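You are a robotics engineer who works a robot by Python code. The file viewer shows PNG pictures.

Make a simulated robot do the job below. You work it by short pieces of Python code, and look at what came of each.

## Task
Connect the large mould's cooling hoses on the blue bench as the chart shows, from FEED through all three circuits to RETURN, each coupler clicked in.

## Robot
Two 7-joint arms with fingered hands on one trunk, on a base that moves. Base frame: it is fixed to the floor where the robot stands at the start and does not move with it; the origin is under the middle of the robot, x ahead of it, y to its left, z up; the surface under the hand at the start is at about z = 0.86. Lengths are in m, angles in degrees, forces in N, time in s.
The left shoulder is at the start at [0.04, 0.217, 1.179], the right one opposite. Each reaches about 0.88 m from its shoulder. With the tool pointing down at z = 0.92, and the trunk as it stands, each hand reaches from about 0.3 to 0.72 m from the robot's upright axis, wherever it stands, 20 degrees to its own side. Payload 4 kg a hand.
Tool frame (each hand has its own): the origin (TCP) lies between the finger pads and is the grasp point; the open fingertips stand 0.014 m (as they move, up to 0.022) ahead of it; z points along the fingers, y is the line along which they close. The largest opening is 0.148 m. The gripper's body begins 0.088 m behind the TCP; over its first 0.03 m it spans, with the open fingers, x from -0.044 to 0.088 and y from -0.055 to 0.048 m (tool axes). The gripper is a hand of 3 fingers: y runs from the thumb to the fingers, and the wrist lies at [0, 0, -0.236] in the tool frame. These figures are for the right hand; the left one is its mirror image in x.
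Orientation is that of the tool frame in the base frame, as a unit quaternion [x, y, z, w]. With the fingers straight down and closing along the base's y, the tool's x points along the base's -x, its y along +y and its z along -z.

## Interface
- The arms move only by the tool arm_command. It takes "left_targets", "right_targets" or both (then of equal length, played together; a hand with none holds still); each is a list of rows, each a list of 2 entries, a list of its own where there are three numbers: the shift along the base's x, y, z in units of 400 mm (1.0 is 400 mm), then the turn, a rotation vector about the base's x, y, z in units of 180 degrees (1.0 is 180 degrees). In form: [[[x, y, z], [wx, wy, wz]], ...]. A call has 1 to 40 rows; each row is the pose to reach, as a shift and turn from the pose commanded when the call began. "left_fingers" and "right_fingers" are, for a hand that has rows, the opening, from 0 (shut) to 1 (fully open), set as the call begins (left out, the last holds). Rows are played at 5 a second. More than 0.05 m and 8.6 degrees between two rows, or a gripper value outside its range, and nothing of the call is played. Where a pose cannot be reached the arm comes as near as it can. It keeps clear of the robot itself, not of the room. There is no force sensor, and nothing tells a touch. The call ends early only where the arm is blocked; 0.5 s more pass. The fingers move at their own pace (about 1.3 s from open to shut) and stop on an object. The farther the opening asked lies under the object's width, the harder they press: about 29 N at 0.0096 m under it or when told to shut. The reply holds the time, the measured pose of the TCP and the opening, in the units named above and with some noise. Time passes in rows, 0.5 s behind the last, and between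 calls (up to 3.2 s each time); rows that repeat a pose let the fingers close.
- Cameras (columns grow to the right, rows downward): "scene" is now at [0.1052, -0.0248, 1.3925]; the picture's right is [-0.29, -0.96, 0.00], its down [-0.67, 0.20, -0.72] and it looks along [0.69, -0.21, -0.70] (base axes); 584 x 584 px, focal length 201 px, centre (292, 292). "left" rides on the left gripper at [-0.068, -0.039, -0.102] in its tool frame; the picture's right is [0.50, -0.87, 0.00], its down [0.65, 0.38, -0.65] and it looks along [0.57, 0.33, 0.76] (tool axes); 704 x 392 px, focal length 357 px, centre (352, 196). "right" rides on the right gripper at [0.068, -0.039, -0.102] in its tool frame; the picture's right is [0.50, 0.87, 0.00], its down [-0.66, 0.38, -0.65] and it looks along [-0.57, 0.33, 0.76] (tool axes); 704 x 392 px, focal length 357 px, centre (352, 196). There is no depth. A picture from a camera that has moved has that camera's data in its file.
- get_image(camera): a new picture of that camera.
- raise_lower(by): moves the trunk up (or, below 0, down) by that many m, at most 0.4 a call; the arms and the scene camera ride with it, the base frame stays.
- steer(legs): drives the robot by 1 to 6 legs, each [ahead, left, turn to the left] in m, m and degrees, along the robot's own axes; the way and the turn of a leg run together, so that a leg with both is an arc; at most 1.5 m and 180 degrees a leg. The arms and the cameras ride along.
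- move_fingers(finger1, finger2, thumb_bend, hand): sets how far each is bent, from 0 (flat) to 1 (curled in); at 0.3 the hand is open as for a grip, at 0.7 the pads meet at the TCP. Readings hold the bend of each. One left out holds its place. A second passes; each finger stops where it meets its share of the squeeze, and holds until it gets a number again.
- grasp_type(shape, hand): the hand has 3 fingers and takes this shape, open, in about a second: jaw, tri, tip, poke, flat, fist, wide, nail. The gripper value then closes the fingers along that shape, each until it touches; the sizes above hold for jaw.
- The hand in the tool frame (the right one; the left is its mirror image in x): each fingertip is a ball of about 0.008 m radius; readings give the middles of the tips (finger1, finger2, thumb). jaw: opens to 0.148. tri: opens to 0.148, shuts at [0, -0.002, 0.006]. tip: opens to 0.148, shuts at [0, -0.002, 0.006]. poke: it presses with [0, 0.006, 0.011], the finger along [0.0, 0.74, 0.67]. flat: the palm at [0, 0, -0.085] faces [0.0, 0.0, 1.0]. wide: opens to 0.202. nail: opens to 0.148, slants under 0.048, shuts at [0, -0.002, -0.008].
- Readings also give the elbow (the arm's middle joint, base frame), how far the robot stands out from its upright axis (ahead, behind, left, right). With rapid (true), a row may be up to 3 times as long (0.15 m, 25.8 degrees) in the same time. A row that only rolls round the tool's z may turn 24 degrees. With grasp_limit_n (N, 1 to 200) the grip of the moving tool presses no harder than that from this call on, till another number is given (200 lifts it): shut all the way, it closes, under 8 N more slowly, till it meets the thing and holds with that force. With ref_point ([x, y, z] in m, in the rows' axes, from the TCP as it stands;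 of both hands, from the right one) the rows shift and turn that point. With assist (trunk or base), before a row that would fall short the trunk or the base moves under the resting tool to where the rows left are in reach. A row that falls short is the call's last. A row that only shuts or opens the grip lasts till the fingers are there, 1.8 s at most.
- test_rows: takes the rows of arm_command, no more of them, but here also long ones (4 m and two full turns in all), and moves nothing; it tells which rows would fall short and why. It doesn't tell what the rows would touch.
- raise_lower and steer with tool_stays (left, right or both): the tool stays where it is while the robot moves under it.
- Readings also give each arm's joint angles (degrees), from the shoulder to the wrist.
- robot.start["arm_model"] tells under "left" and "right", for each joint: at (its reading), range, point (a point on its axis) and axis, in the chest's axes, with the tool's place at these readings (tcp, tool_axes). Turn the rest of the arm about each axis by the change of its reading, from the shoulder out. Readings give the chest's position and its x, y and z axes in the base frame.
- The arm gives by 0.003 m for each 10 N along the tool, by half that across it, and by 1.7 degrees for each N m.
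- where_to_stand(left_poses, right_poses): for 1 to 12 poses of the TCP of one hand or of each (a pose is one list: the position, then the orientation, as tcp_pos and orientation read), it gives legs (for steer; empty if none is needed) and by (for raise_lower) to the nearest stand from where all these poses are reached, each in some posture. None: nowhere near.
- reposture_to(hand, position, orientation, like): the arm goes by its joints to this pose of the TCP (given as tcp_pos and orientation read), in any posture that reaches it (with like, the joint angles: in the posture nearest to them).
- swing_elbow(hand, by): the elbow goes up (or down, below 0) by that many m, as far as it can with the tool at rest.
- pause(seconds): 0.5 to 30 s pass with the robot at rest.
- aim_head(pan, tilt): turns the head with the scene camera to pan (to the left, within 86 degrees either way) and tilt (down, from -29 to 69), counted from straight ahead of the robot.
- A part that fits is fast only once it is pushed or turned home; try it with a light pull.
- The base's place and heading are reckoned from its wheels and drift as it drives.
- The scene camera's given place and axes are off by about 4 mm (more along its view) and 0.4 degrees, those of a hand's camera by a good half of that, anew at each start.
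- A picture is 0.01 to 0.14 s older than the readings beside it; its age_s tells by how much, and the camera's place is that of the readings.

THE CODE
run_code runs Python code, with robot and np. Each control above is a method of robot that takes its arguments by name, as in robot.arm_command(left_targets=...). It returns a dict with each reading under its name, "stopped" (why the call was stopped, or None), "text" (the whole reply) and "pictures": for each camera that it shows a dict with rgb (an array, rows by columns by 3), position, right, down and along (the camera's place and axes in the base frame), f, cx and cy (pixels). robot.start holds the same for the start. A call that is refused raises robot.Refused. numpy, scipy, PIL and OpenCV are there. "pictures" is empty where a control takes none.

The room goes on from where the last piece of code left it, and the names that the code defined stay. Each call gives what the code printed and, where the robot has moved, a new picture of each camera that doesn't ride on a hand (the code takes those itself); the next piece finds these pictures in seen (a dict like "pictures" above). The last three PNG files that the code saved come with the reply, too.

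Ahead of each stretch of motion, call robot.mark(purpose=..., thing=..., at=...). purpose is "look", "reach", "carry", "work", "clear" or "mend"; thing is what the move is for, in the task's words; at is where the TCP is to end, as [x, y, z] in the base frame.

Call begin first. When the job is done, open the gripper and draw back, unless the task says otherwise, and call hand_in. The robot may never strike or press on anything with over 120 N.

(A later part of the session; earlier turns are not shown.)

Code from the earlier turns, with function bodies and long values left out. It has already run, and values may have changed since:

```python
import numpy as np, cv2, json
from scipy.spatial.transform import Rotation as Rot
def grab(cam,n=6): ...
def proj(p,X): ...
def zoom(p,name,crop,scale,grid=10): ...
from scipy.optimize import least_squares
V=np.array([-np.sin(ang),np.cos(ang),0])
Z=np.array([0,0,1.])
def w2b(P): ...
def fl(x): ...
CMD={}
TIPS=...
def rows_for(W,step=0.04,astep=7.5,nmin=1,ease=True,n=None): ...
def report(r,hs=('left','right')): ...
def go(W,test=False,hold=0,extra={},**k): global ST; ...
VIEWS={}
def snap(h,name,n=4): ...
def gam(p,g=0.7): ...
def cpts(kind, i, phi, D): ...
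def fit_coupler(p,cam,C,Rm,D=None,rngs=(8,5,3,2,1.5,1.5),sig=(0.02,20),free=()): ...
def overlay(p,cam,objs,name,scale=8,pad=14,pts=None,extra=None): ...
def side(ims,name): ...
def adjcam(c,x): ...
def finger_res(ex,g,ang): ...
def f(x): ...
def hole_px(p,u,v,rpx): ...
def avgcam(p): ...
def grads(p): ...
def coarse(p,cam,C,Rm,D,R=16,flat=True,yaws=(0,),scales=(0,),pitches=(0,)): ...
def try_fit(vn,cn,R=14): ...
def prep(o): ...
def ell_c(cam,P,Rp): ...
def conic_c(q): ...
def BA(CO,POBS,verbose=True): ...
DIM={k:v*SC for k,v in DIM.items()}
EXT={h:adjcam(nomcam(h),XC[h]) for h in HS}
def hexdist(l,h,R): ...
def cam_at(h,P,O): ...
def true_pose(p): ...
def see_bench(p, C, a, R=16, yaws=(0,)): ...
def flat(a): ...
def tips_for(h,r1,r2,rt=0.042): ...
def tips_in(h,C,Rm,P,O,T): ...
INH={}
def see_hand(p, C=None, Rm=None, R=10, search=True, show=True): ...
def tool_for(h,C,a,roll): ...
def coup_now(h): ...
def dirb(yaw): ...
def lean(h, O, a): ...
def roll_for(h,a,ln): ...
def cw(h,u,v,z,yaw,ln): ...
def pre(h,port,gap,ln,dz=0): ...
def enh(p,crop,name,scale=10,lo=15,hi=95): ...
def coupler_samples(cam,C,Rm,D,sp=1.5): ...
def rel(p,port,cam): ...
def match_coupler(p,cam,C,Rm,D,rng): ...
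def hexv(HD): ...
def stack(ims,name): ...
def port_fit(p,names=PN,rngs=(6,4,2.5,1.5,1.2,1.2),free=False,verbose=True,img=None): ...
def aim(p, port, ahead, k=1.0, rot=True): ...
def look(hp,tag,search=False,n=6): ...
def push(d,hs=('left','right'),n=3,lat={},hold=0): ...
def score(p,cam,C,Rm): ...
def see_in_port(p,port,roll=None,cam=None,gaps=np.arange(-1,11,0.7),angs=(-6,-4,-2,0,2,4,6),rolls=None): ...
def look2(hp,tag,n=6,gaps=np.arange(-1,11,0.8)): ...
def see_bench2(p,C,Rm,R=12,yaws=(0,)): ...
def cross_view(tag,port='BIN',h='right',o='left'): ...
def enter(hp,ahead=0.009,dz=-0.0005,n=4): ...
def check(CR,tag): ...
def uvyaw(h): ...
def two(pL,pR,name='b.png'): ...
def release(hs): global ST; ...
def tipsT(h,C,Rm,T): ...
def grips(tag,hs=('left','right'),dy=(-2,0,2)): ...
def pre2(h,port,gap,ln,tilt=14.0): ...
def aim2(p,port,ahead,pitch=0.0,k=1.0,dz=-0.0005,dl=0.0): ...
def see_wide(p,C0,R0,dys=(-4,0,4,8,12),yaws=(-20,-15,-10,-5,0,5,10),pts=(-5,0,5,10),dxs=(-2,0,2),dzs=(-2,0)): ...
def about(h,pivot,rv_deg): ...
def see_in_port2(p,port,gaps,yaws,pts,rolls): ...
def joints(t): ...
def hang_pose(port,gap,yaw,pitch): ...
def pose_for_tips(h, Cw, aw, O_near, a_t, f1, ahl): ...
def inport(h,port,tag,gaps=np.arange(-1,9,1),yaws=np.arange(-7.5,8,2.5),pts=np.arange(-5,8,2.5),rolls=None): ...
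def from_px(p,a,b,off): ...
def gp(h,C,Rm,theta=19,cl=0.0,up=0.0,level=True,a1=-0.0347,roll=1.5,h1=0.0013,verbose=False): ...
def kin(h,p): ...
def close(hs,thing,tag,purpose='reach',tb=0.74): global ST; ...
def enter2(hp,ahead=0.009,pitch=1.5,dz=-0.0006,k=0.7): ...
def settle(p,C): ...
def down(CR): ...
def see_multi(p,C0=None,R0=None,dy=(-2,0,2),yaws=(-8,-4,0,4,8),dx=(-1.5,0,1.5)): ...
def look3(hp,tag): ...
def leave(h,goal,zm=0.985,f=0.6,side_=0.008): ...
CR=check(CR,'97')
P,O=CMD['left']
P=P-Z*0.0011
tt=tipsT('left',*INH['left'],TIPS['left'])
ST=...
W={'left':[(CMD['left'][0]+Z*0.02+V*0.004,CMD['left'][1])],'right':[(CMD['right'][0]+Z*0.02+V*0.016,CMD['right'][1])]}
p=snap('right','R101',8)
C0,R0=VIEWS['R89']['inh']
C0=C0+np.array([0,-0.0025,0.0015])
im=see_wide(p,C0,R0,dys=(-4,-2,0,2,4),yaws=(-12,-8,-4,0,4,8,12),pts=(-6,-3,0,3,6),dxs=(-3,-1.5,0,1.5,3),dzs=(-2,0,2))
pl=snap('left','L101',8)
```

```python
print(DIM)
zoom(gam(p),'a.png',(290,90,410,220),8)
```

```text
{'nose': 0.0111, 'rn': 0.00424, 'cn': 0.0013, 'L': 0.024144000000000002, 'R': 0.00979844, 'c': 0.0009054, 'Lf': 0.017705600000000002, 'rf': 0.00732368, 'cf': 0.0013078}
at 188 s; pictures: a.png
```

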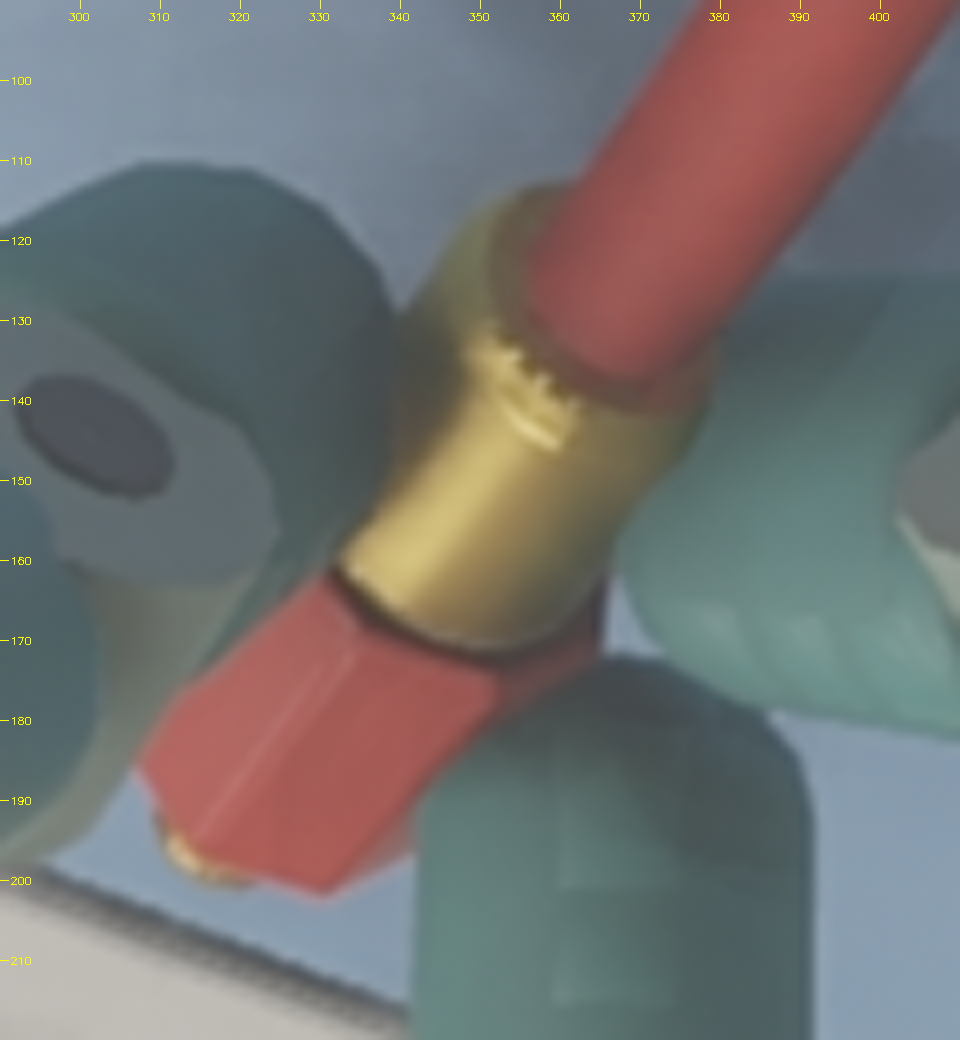

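```python
from scipy.spatial import cKDTree
cam=EXT['right']
man=np.array([(314.5,195.3),(330.5,202.2),(307,186),(341,196.3),(365.5,170.5),(366,164),(360,113),(352,115.5),(345,124),(341,130),(379,138),(376,147),(371,153),(333,160),(340,167),(350,171.2),(358,169),(325,182),(342,188),(320,200.5),(312,198)])
C0,R0=VIEWS['R89']['inh']
res=[]
for ro in (-20,-10,0,10,20):
  for dyy in (-3,0,3):
    def un(x): return C0+x[:3]*1e-3,R0@Rot.from_rotvec(np.radians(x[3:6])).as_matrix()
    def f(x):
        C,Rm=un(x);S=coupler_samples(cam,C,Rm,DIM,sp=0.5);q=S[:,8:10].astype(float)
        d,_=cKDTree(q).query(man);return np.r_[d,x[:3]/8,x[4:]/20]
    from scipy.optimize import minimize
    s=minimize(lambda x:(f(x)**2).sum(),np.array([0,dyy,0,ro,0,0.]),method='Powell',options=dict(maxfev=500))
    res.append((s.fun,s.x))
res.sort(key=lambda t:t[0])
for r_ in res[:5]: print(round(r_[0],1),r_[1].round(1))
C,Rm=un(res[0][1]);print(C*1e3,Rm[:,0])
im1=overlay(p,cam,[(C,Rm,DIM)],None,6,pad=25,pts=man)
C2,Rm2,D,I=fit_coupler(p,cam,C,Rm,rngs=(2,1.5,1.5),sig=(0.002,[8,5,5]));print(C2*1e3,Rm2[:,0],I['n'],I['rms'])
im2=overlay(p,cam,[(C2,Rm2,DIM)],None,6,pad=25)
side([im1,im2],'a.png')
```

```text
285.0 [-0.3 -1.2  5.1 -7.   0.2  1.3]
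295.4 [ 2.6 -2.3  1.9 -4.3  2.2  2.3]
295.6 [ 2.4 -2.4  2.  -4.9  2.1  2.3]
297.2 [ 2.7 -2.6  1.7 -8.4  2.   1.7]
298.9 [ 2.8 -2.4  1.7 36.3  3.1  1.3]
[-24.5351  -1.4246  22.8167] [-0.9433  0.0699  0.3246]
[-24.5245  -1.3964  21.2244] [-0.9395  0.0972  0.3284] 71 0.4551786308324708
at 188 s; pictures: a.png
```

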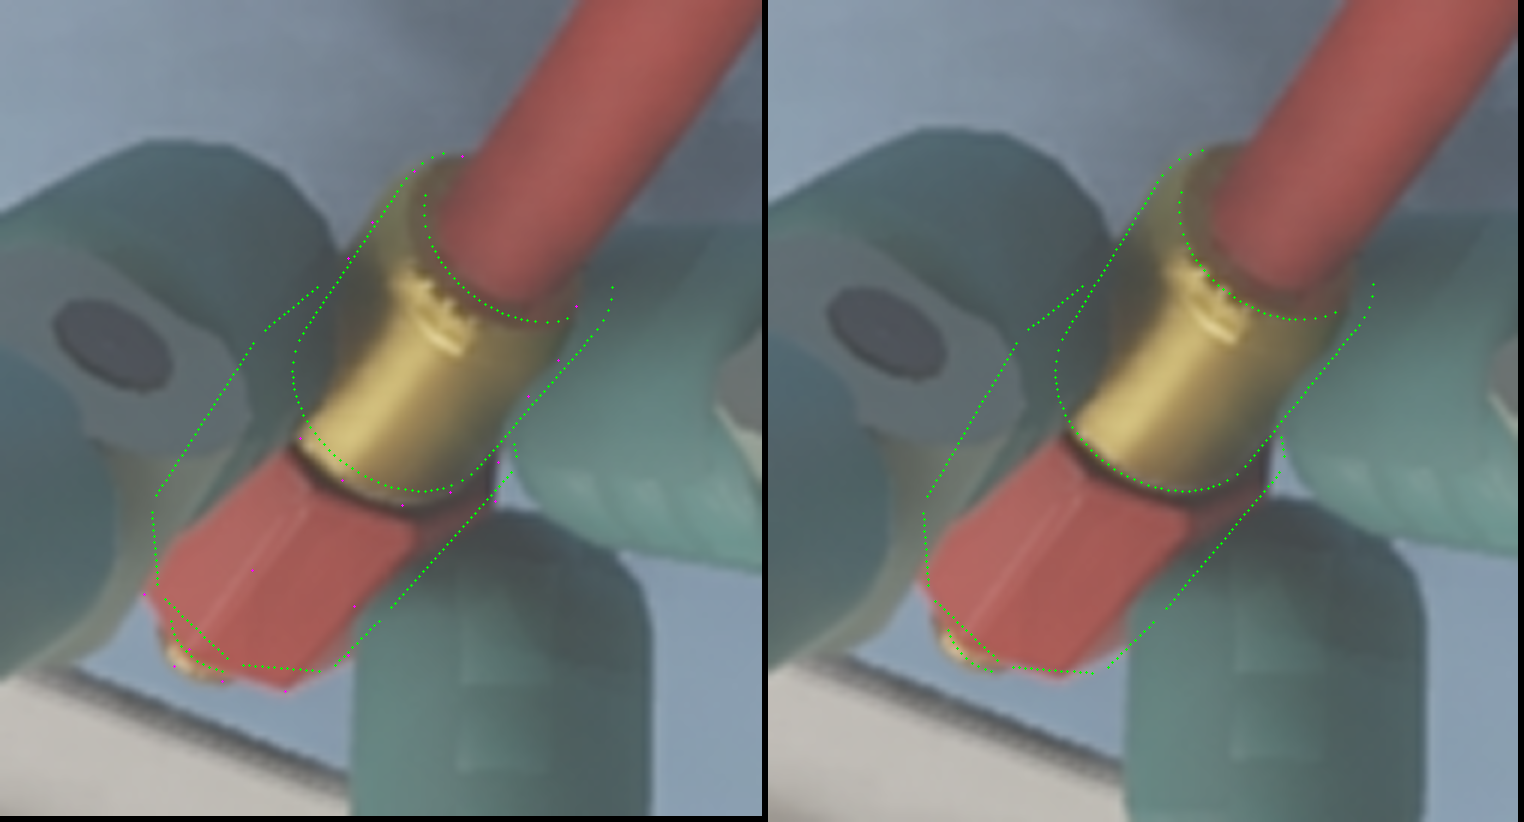

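```python
cor=[((314.2,195.0),1,1),((335.3,168.8),2,1),((330.8,201.8),1,2),((352.8,175.8),2,2),((307.2,185.5),1,0),((365.5,170.5),2,3)]
fer=np.array([(360,113),(352,115.5),(345,124),(341,130),(379,138),(376,147),(333,160),(340,167),(350,171.2),(358,169),(351,123),(353,131),(361,139),(373,142)])
nos=np.array([(320,200.5),(312,198),(309.7,193)])
best=[]
for sgn in (1,-1):
  for k0 in range(6):
    def un(x): return C0+x[:3]*1e-3,R0@Rot.from_rotvec(np.radians(x[3:6])).as_matrix()
    def f1(x):
        C,Rm=un(x);r=[]
        for q,ri,k in cor: r+=list(proj(cam,C+Rm@cpts('s',ri,np.radians(60.*(k0+sgn*k)),DIM))-q)
        return np.r_[r,x[:3]/4,x[3]/30,x[4:]/6]
    s=least_squares(f1,np.zeros(6));best.append((s.cost,sgn,k0,s.x))
best.sort(key=lambda t:t[0])
for b in best[:3]: print(round(b[0],2),b[1],b[2],b[3].round(1))
_,sgn,k0,x0=best[0]
def f2(x):
    C,Rm=un(x);S=coupler_samples(cam,C,Rm,DIM,sp=0.4);out=[f1(x)]
    for kind,pts_ in (('f',fer),('n',nos)):
        T=S[S[:,0]==kind]
        if len(T)==0: out.append(np.ones(len(pts_))*3);continue
        q=T[:,8:10].astype(float);n=T[:,6:8].astype(float);d,i=cKDTree(q).query(pts_);out.append(((pts_-q[i])*n[i]).sum(1))
    return np.concatenate(out)
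s=least_squares(f2,x0,diff_step=None,x_scale=1.0,loss='soft_l1');C,Rm=un(s.x);print(s.x.round(1),C*1e3,Rm[:,0],s.fun.round(1))
im1=overlay(p,cam,[(C,Rm,DIM)],None,6,pad=25,pts=np.r_[fer,nos,[c[0] for c in cor]])
C2,Rm2,D,I=fit_coupler(p,cam,C,Rm,rngs=(2,1.5,1.5),sig=(0.002,[8,5,5]));print(C2*1e3,Rm2[:,0],I['n'],I['rms'])
im2=overlay(p,cam,[(C2,Rm2,DIM)],None,6,pad=25)
side([im1,im2],'a.png')
```

```text
38.4 -1 3 [-12.2   2.8  13.8  11.6 -10.3  -2.2]
39.69 -1 4 [-12.2   2.9  13.8 -47.9  -8.1  -7.3]
41.36 -1 2 [-12.1   2.8  13.8  71.1 -10.6   3.3]
[-4.7 -0.2  8.1  8.  -2.3  1.1] [-28.8922  -0.3663  25.8846] [-0.9571  0.073   0.2805] [-0.9  0.2 -3.4 -0.2  2.6  0.   1.2  0.7 -1.  -8.9  0.9 -6.2 -1.2 -0.   2.   0.3 -0.4  0.2  1.4  0.9 -0.   0.1 -1.7  0.3 -0.3 -0.1  0.9  0.6 -0.3
 -0.3 -0.1  0.4 -1.6 -0.2  0.2]
[-24.0774  -2.4764  20.2806] [-0.9408  0.0768  0.3302] 90 0.3848806551737379
at 188 s; pictures: a.png
```

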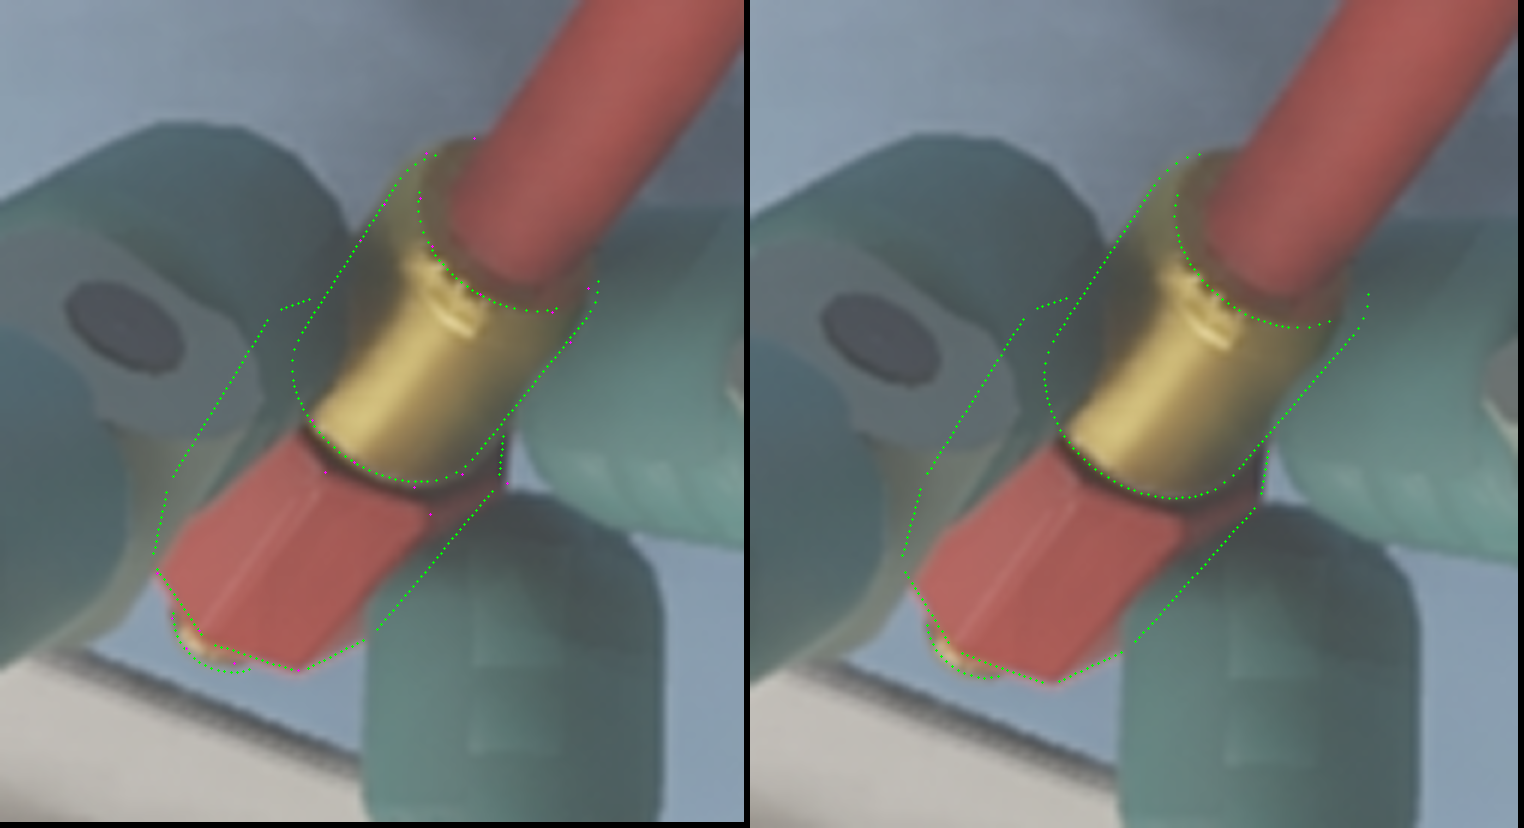

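```python
INH['right']=(C2,Rm2)
imr=see_hand(p,search=False)
iml=see_hand(pl,search=False)
side([iml,imr],'a.png')
for h in ('left','right'): print('   tips',h,tipsT(h,*INH[h],ST[h+'_fingertips']))
W={'left':[cw('left',.62,.50,.93,70,0),cw('left',.67,.45,.95,40,2),cw('left',.69,.375,.935,8,3),pre2('left','COUT',0.009,3,tilt=19)],
   'right':[cw('right',.64,-.34,.94,-62,0),cw('right',.67,-.26,.95,-35,2),cw('right',.69,-.195,.935,-8,3),pre2('right','RET',0.009,3,tilt=19)]}
for h in W:
    P,O=CMD[h];print(h,'now coupler',w2b(P+O@INH[h][0]),'tool z',w2b(O[:,2]))
    for P,O in W[h]: print('   ',w2b(P),'tool z',w2b(O[:,2]))
go(W,test=True,step=0.035)
sc=grab('scene');zoom(sc,'b.png',(60,120,460,400),3.5,grid=20)
```

```text
right in hand [-23.93  -2.52  20.1 ] axis [-0.9405  0.0772  0.3309] | world yaw -85.9 pitch -1.0 roll 1.6 n 90 rms 0.4
    tips [[-34.3, -12.4, 1.6], [-15.9, -13.2, 6.7], [-27.2, 12.6, 1.5]] [0.68, 0.66, 0.69]
left in hand [24.97 -2.26 18.13] axis [0.9483 0.0152 0.3171] | world yaw 89.8 pitch 0.0 roll 10.4 n 92 rms 0.38
    tips [[-35.1, -12.2, 2.1], [-17.8, -12.3, 8.0], [-26.8, 11.4, -0.3]] [0.67, 0.66, 0.69]
   tips left [[-35.1, -12.4, -0.3], [-17.8, -13.6, 5.5], [-26.8, 11.2, 1.9]]
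   tips right [[-34.3, -12.4, 2.1], [-15.9, -13.0, 7.2], [-27.2, 12.6, 1.0]]
left now coupler [0.6175 0.463  0.8884] tool z [ 0.0148  0.3174 -0.9482]
    [0.6125 0.4715 0.9393] tool z [ 0.1085  0.298  -0.9484]
    [0.649  0.4293 0.9594] tool z [ 0.2642  0.1785 -0.9478]
    [0.6612 0.3688 0.9444] tool z [ 0.321  -0.005  -0.9471]
    [0.678  0.3537 0.9292] tool z [ 0.3257 -0.0485 -0.9442]
right now coupler [ 0.6226 -0.4099  0.8872] tool z [ 0.0166 -0.3173 -0.9482]
    [ 0.6303 -0.3123  0.9511] tool z [ 0.1554 -0.2922 -0.9437]
    [ 0.6486 -0.24    0.9613] tool z [ 0.29   -0.1628 -0.9431]
    [ 0.6619 -0.1871  0.9464] tool z [ 0.3346  0.0028 -0.9424]
    [ 0.6804 -0.1734  0.9315] tool z [ 0.3308  0.0504 -0.9424]
15 rows: every row is in reach
left fingertips at the last pose, as now bent (base frame): [[0.741, 0.144, 0.92], [0.758, 0.139, 0.926], [0.755, 0.165, 0.921]]
right fingertips at the last pose, as now bent (base frame): [[0.603, -0.344, 0.922], [0.621, -0.348, 0.928], [0.604, -0.37, 0.921]]
at 188 s; pictures: scene, a.png, b.png
```

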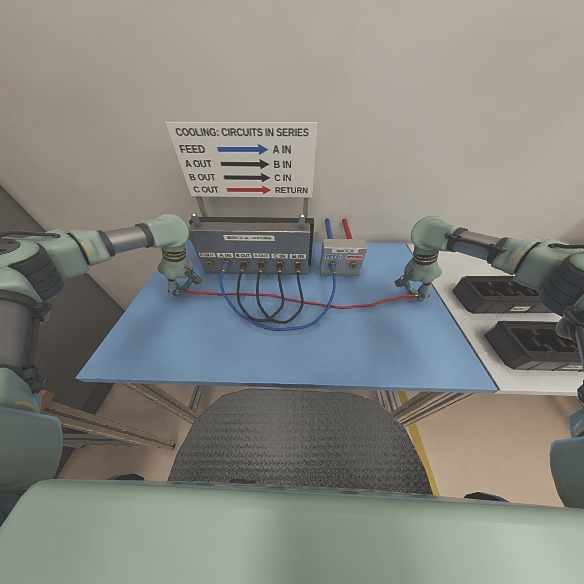

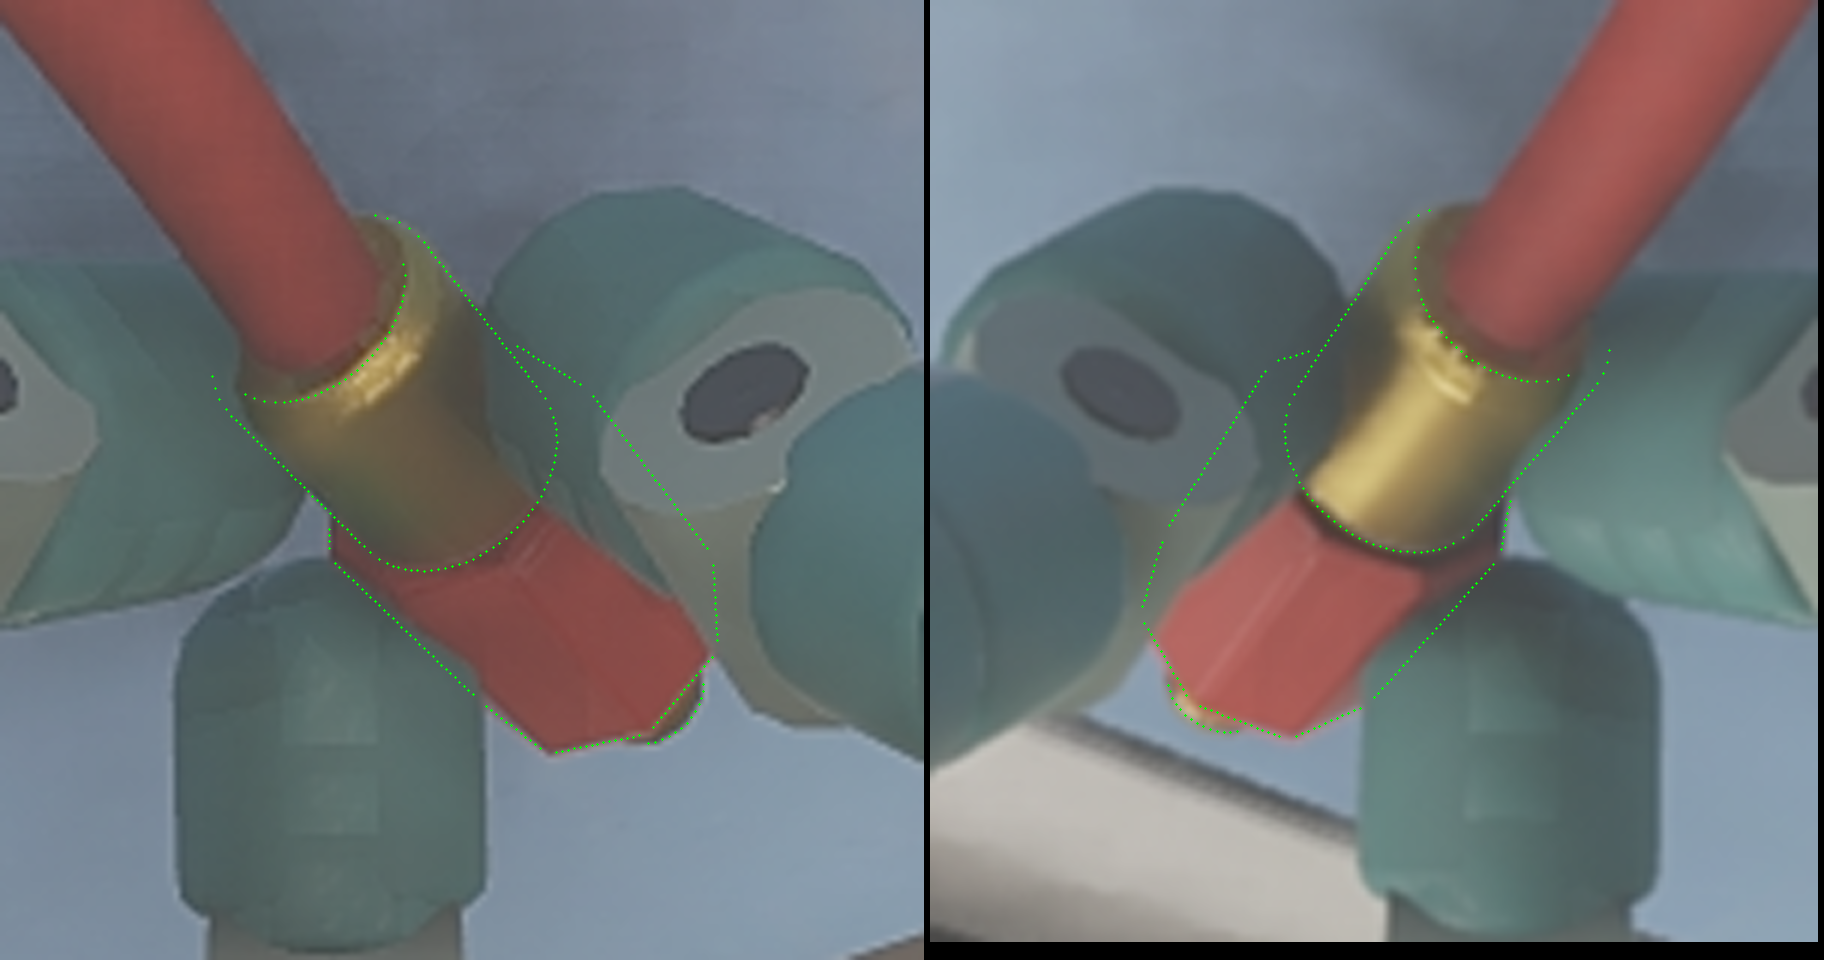

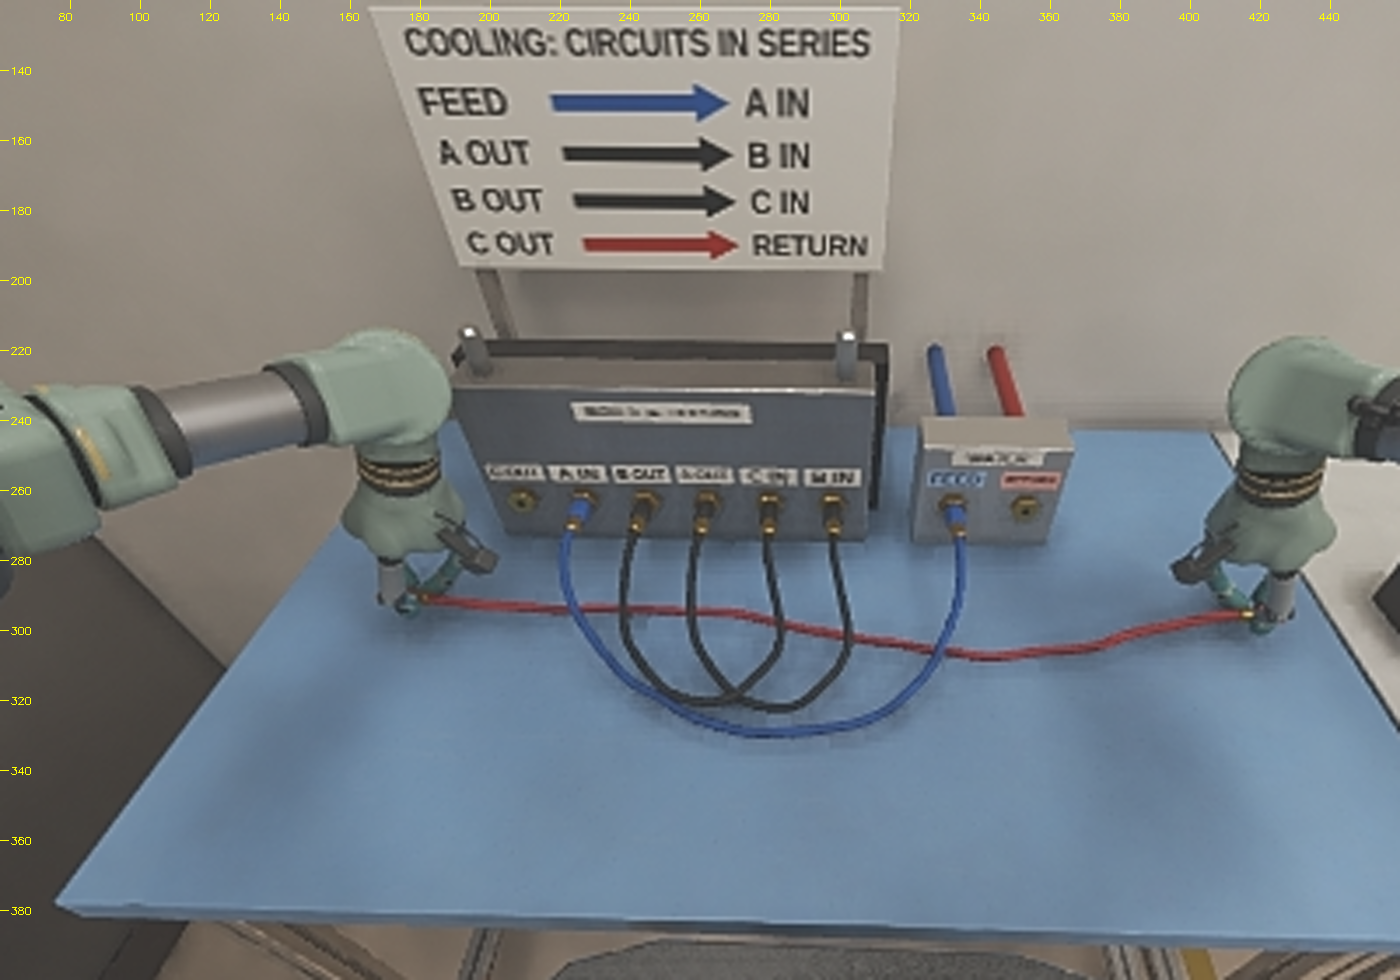

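```python
rows=rows_for(W,step=0.035)
def ends(rows):
    out={}
    for h in ('left','right'):
        P0,O0=CMD[h];L=[]
        for sh,rv in [[[0,0,0],[0,0,0]]]+rows[h+'_targets']:
            P=P0+np.array(sh)*0.4;O=Rot.from_rotvec(np.array(rv)*np.pi).as_matrix()@O0
            C,Rm=INH[h];L.append((w2b(P+O@(C-0.042*Rm[:,0])),w2b(O@Rm[:,0]),w2b(P+O@(C+DIM['nose']*Rm[:,0]))))
        out[h]=L
    return out
E=ends(rows)
dist=[np.linalg.norm(a[0]-b[0]) for a,b in zip(E['left'],E['right'])]
for a,b,d in zip(E['left'],E['right'],dist): print(a[2].round(3),round(np.degrees(np.arctan2(a[1][1],a[1][0]))),b[2].round(3),round(np.degrees(np.arctan2(b[1][1],b[1][0]))),round(d,3))
if max(dist[1:])<=dist[0]+0.001:
    robot.mark(purpose='carry',thing='red hose couplers to C OUT and RETURN',at=[float(x) for x in W['left'][-1][0]])
    go(W,step=0.035)
    ps=look3({'left':'COUT','right':'RET'},'102')
```

```text
[0.618 0.474 0.888] 90 [ 0.623 -0.421  0.887] -86 0.789
[0.617 0.485 0.898] 86 [ 0.626 -0.411  0.897] -83 0.791
[0.617 0.497 0.909] 82 [ 0.63  -0.398  0.91 ] -78 0.791
[0.619 0.507 0.921] 76 [ 0.634 -0.382  0.923] -73 0.787
[0.624 0.51  0.93 ] 70 [ 0.64  -0.365  0.935] -67 0.776
[0.633 0.506 0.937] 63 [ 0.647 -0.345  0.941] -60 0.757
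[0.648 0.494 0.943] 56 [ 0.655 -0.324  0.945] -54 0.731
[0.665 0.478 0.948] 49 [ 0.665 -0.301  0.948] -46 0.7
[0.677 0.46  0.95 ] 41 [ 0.674 -0.279  0.95 ] -39 0.67
[0.684 0.443 0.949] 34 [ 0.682 -0.259  0.95 ] -32 0.644
[0.689 0.426 0.947] 27 [ 0.687 -0.24   0.948] -25 0.619
[0.693 0.409 0.944] 20 [ 0.691 -0.223  0.944] -19 0.597
[0.697 0.393 0.94 ] 14 [ 0.695 -0.208  0.939] -13 0.576
[0.701 0.377 0.935] 8 [ 0.701 -0.196  0.935] -8 0.558
[0.709 0.365 0.928] 4 [ 0.711 -0.185  0.927] -3 0.544
[0.719 0.356 0.92 ] 0 [ 0.721 -0.177  0.92 ] 0 0.533
at 188 s; pictures: none, as the robot has not moved
```

```python
W={'left':[cw('left',.622,.492,.925,70,0),cw('left',.665,.445,.94,40,2),cw('left',.69,.375,.931,8,3),pre2('left','COUT',0.009,3,tilt=19)],
   'right':[cw('right',.64,-.335,.93,-62,0),cw('right',.668,-.26,.94,-35,2),cw('right',.69,-.195,.931,-8,3),pre2('right','RET',0.009,3,tilt=19)]}
rows=rows_for(W,step=0.035);E=ends(rows)
dist=[np.linalg.norm(a[0]-b[0]) for a,b in zip(E['left'],E['right'])];print(np.round(dist,3))
t=robot.test_rows(**rows)['text'];print(t[:60])
if max(dist[1:])<=dist[0]+0.0005 and 'every row is in reach' in t:
    robot.mark(purpose='carry',thing='red hose couplers to C OUT and RETURN',at=[float(x) for x in W['left'][-1][0]])
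    go(W,step=0.035)
    ps=look3({'left':'COUT','right':'RET'},'102')
```

```text
[0.789 0.787 0.783 0.776 0.764 0.744 0.72  0.692 0.665 0.64  0.617 0.595 0.576 0.558 0.544 0.533]
every row is in reach
left fingertips at the last pose, as n
15 rows
left uvz [0.6785 0.3531 0.9286] err mm [ 0.5 -0.6 -0.6] rot [-0.04 -0.18  0.09] q [87, 49, -90, 81, 103, -83, -30]
right uvz [ 0.6792 -0.1734  0.9314] err mm [-1.2  0.  -0.1] rot [-0.27 -0.2   0.04] q [85, 34, -86, 85, 99, -90, -7]
t 192.1 stopped None chest z 1.1815
left in hand [24.66 -2.48 17.93] axis [0.9473 0.0145 0.3199] | world yaw 0.3 pitch 0.4 roll 8.0 n 95 rms 0.36
    tips [[-34.7, -12.5, 1.9], [-17.5, -12.5, 7.9], [-26.5, 11.2, -0.4]] [0.67, 0.66, 0.69]
    tool-frame tips [[-34.7, -12.6, -0.5], [-17.5, -13.8, 5.3], [-26.5, 11.0, 1.7]]
left cam shift [ 0.79 -0.39  0.16  0.07  0.05  0.12  0.12  0.   -0.01  0.  ] {'COUT': (30, 60, 0.18), 'AIN': (0, 19, 0.28), 'BOUT': (0, 24, 0.11)}
left COUT nose tip (ahead,left,up) mm [-8.44  0.36 -0.71] yaw 0.1 pitch 0.4 | tcp-cmd [ 0.9  0.  -0.8]
right in hand [-26.07  -1.23  22.63] axis [-0.9307  0.108   0.3494] | world yaw 2.1 pitch -0.9 roll -8.2 n 76 rms 0.43
    tips [[-37.0, -11.6, 5.3], [-18.6, -10.6, 10.6], [-30.6, 13.0, -0.4]] [0.68, 0.66, 0.69]
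    tool-frame tips [[-37.0, -12.4, 3.1], [-18.6, -12.4, 8.6], [-30.6, 12.8, 1.9]]
right cam shift [-0.84 -0.17  0.29  0.02 -0.1   0.04 -0.   -0.02 -0.02  0.  ] {'FEED': (0, 57, 0.1), 'RET': (30, 58, 0.09)}
right RET nose tip (ahead,left,up) mm [-6.14  0.43 -1.97] yaw 1.8 pitch -0.9 | tcp-cmd [-0.1 -1.1 -0.3]
at 192 s; pictures: scene, a.png, b.png
```

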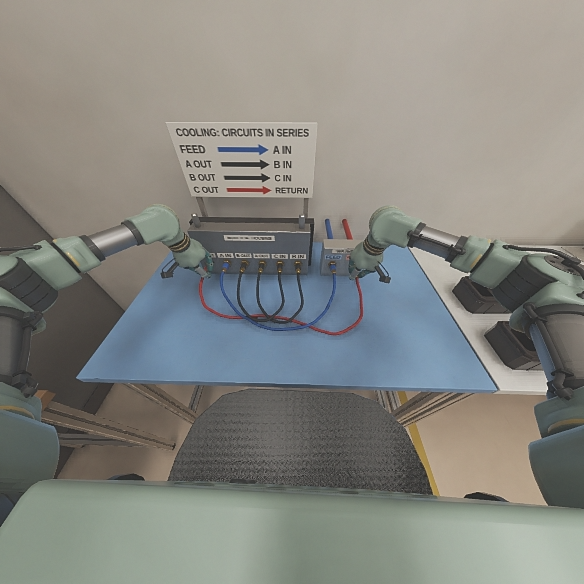

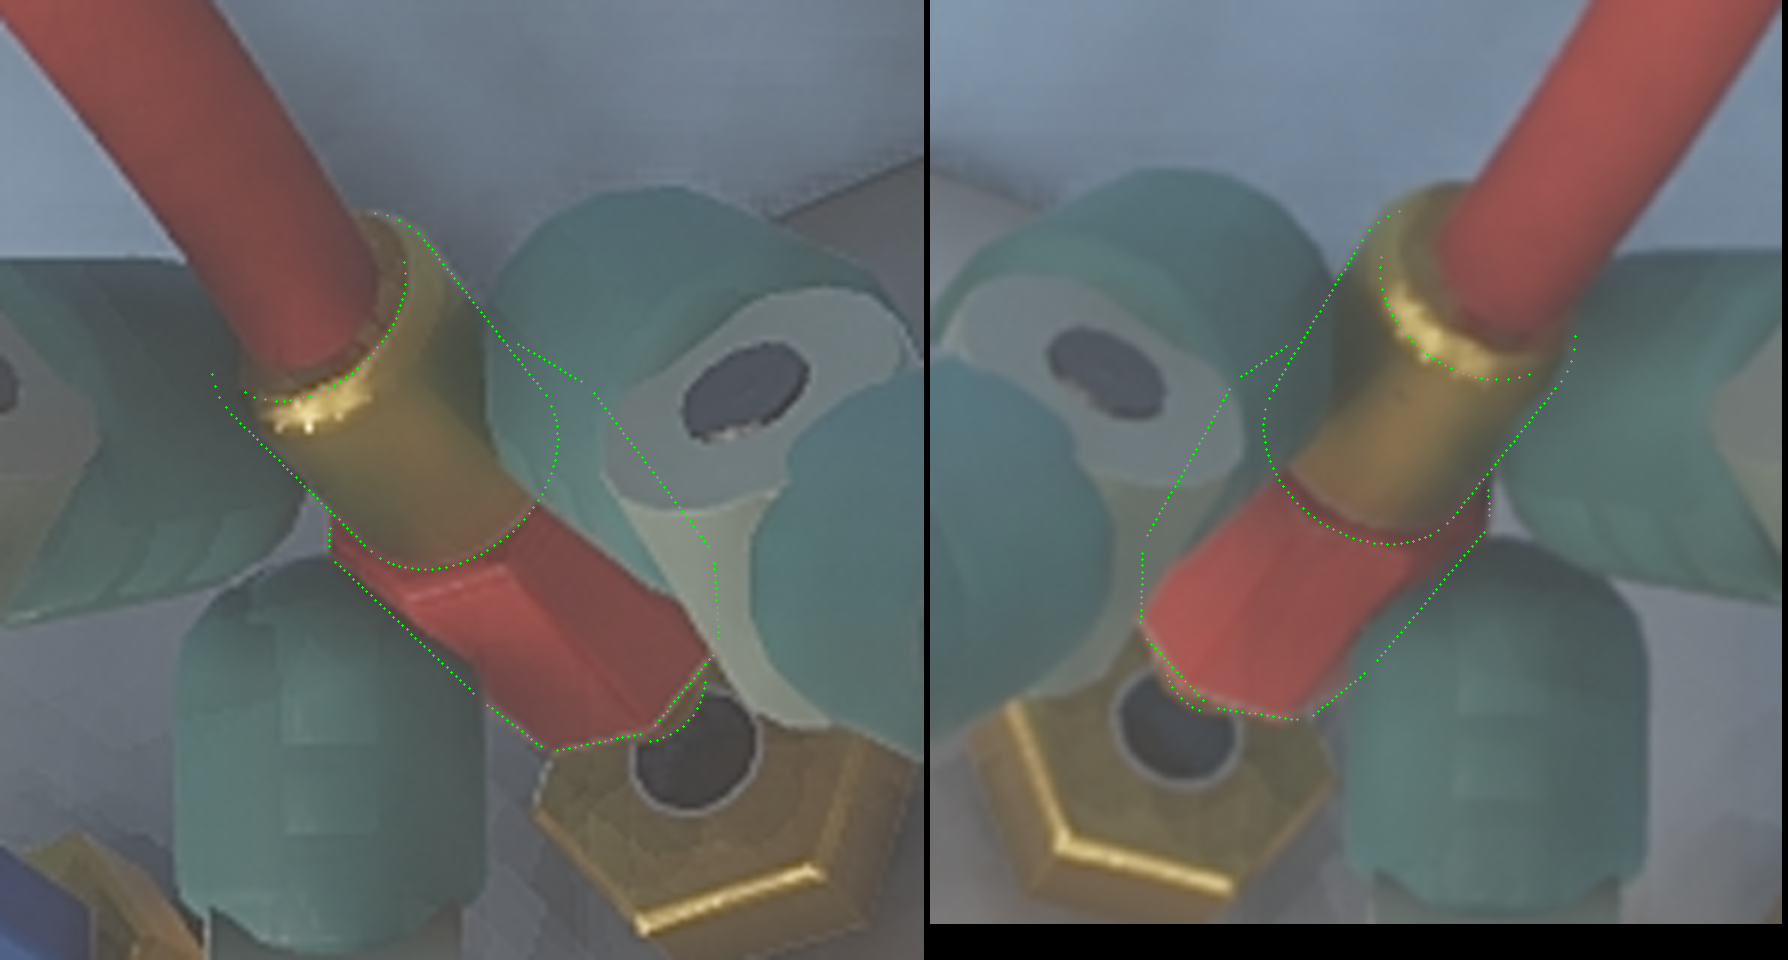

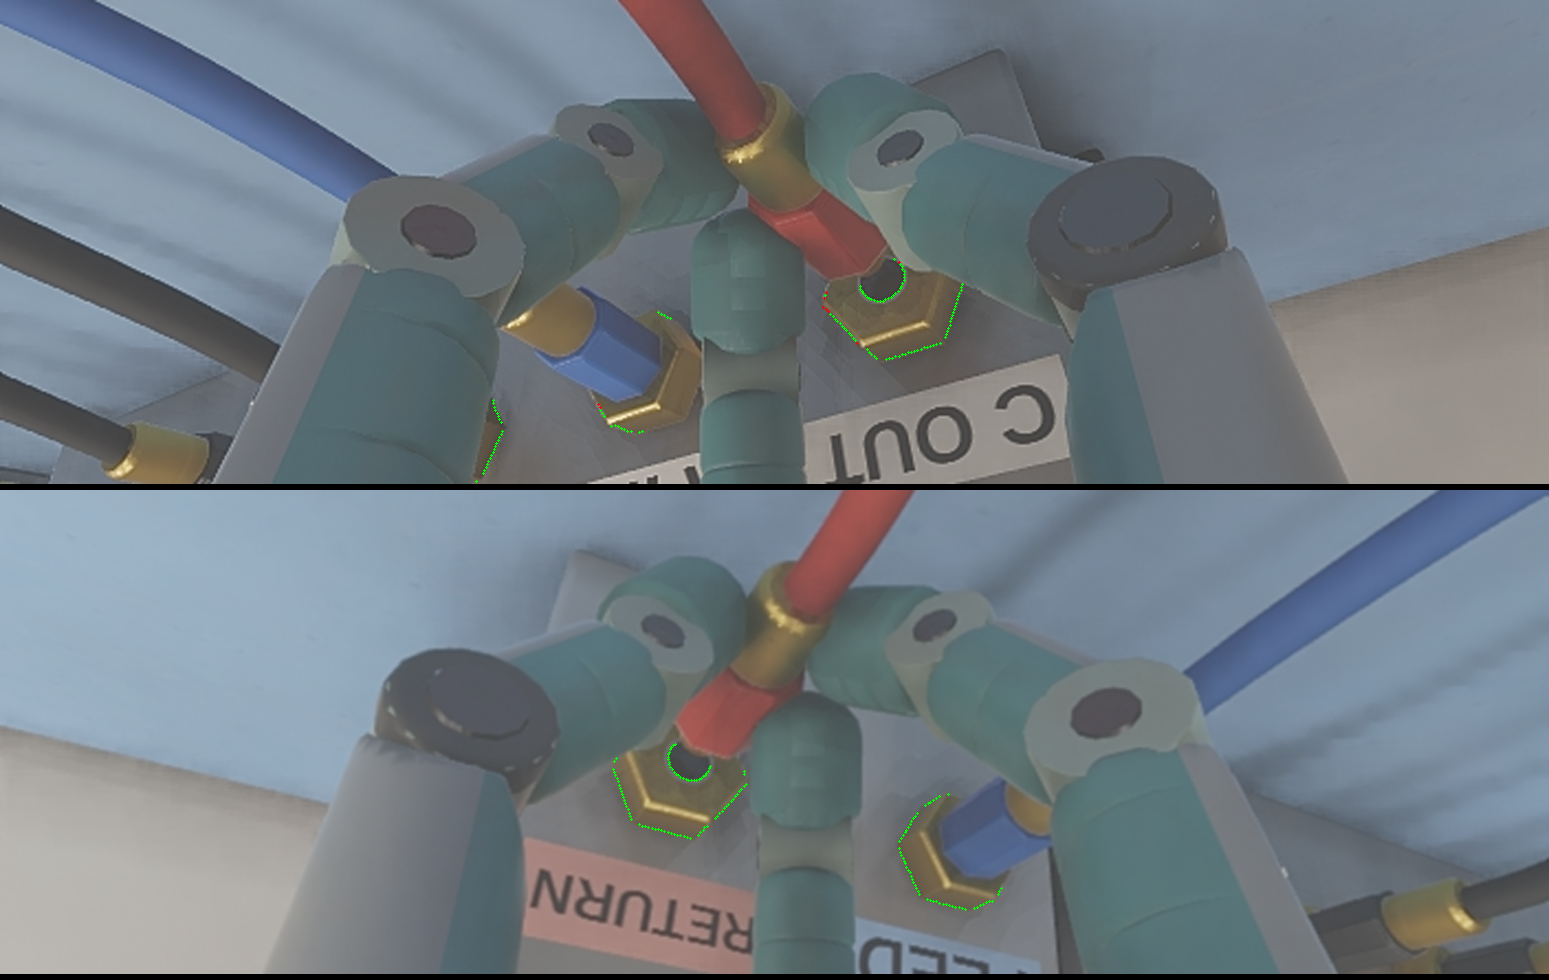

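```python
pr=ps['right'];cam=EXT['right']
Ca,Ra=VIEWS['R101']['inh']
im0=overlay(pr,cam,[(Ca,Ra,DIM)],None,6,pad=25)
C,Rm,D,I=fit_coupler(pr,cam,Ca,Ra,rngs=(2,1.5,1.5,1.5),sig=(0.0015,[8,4,4]));print(C*1e3,Rm[:,0],I['n'],I['rms'],score(pr,cam,C,Rm),score(pr,cam,*INH['right']))
im1=overlay(pr,cam,[(C,Rm,DIM)],None,6,pad=25)
side([im0,im1],'a.png')
side([cv2.resize(gam(q)['rgb'][100:215,295:400].astype(np.uint8),None,fx=8,fy=8,interpolation=cv2.INTER_CUBIC) for q in (VIEWS['R101'],pr)],'b.png')
```

```text
[-23.2653  -3.2223  19.2557] [-0.9377  0.0728  0.3397] 88 0.45869360291576483 3.207904929342306 3.290783621460636
at 192 s; pictures: a.png, b.png
```

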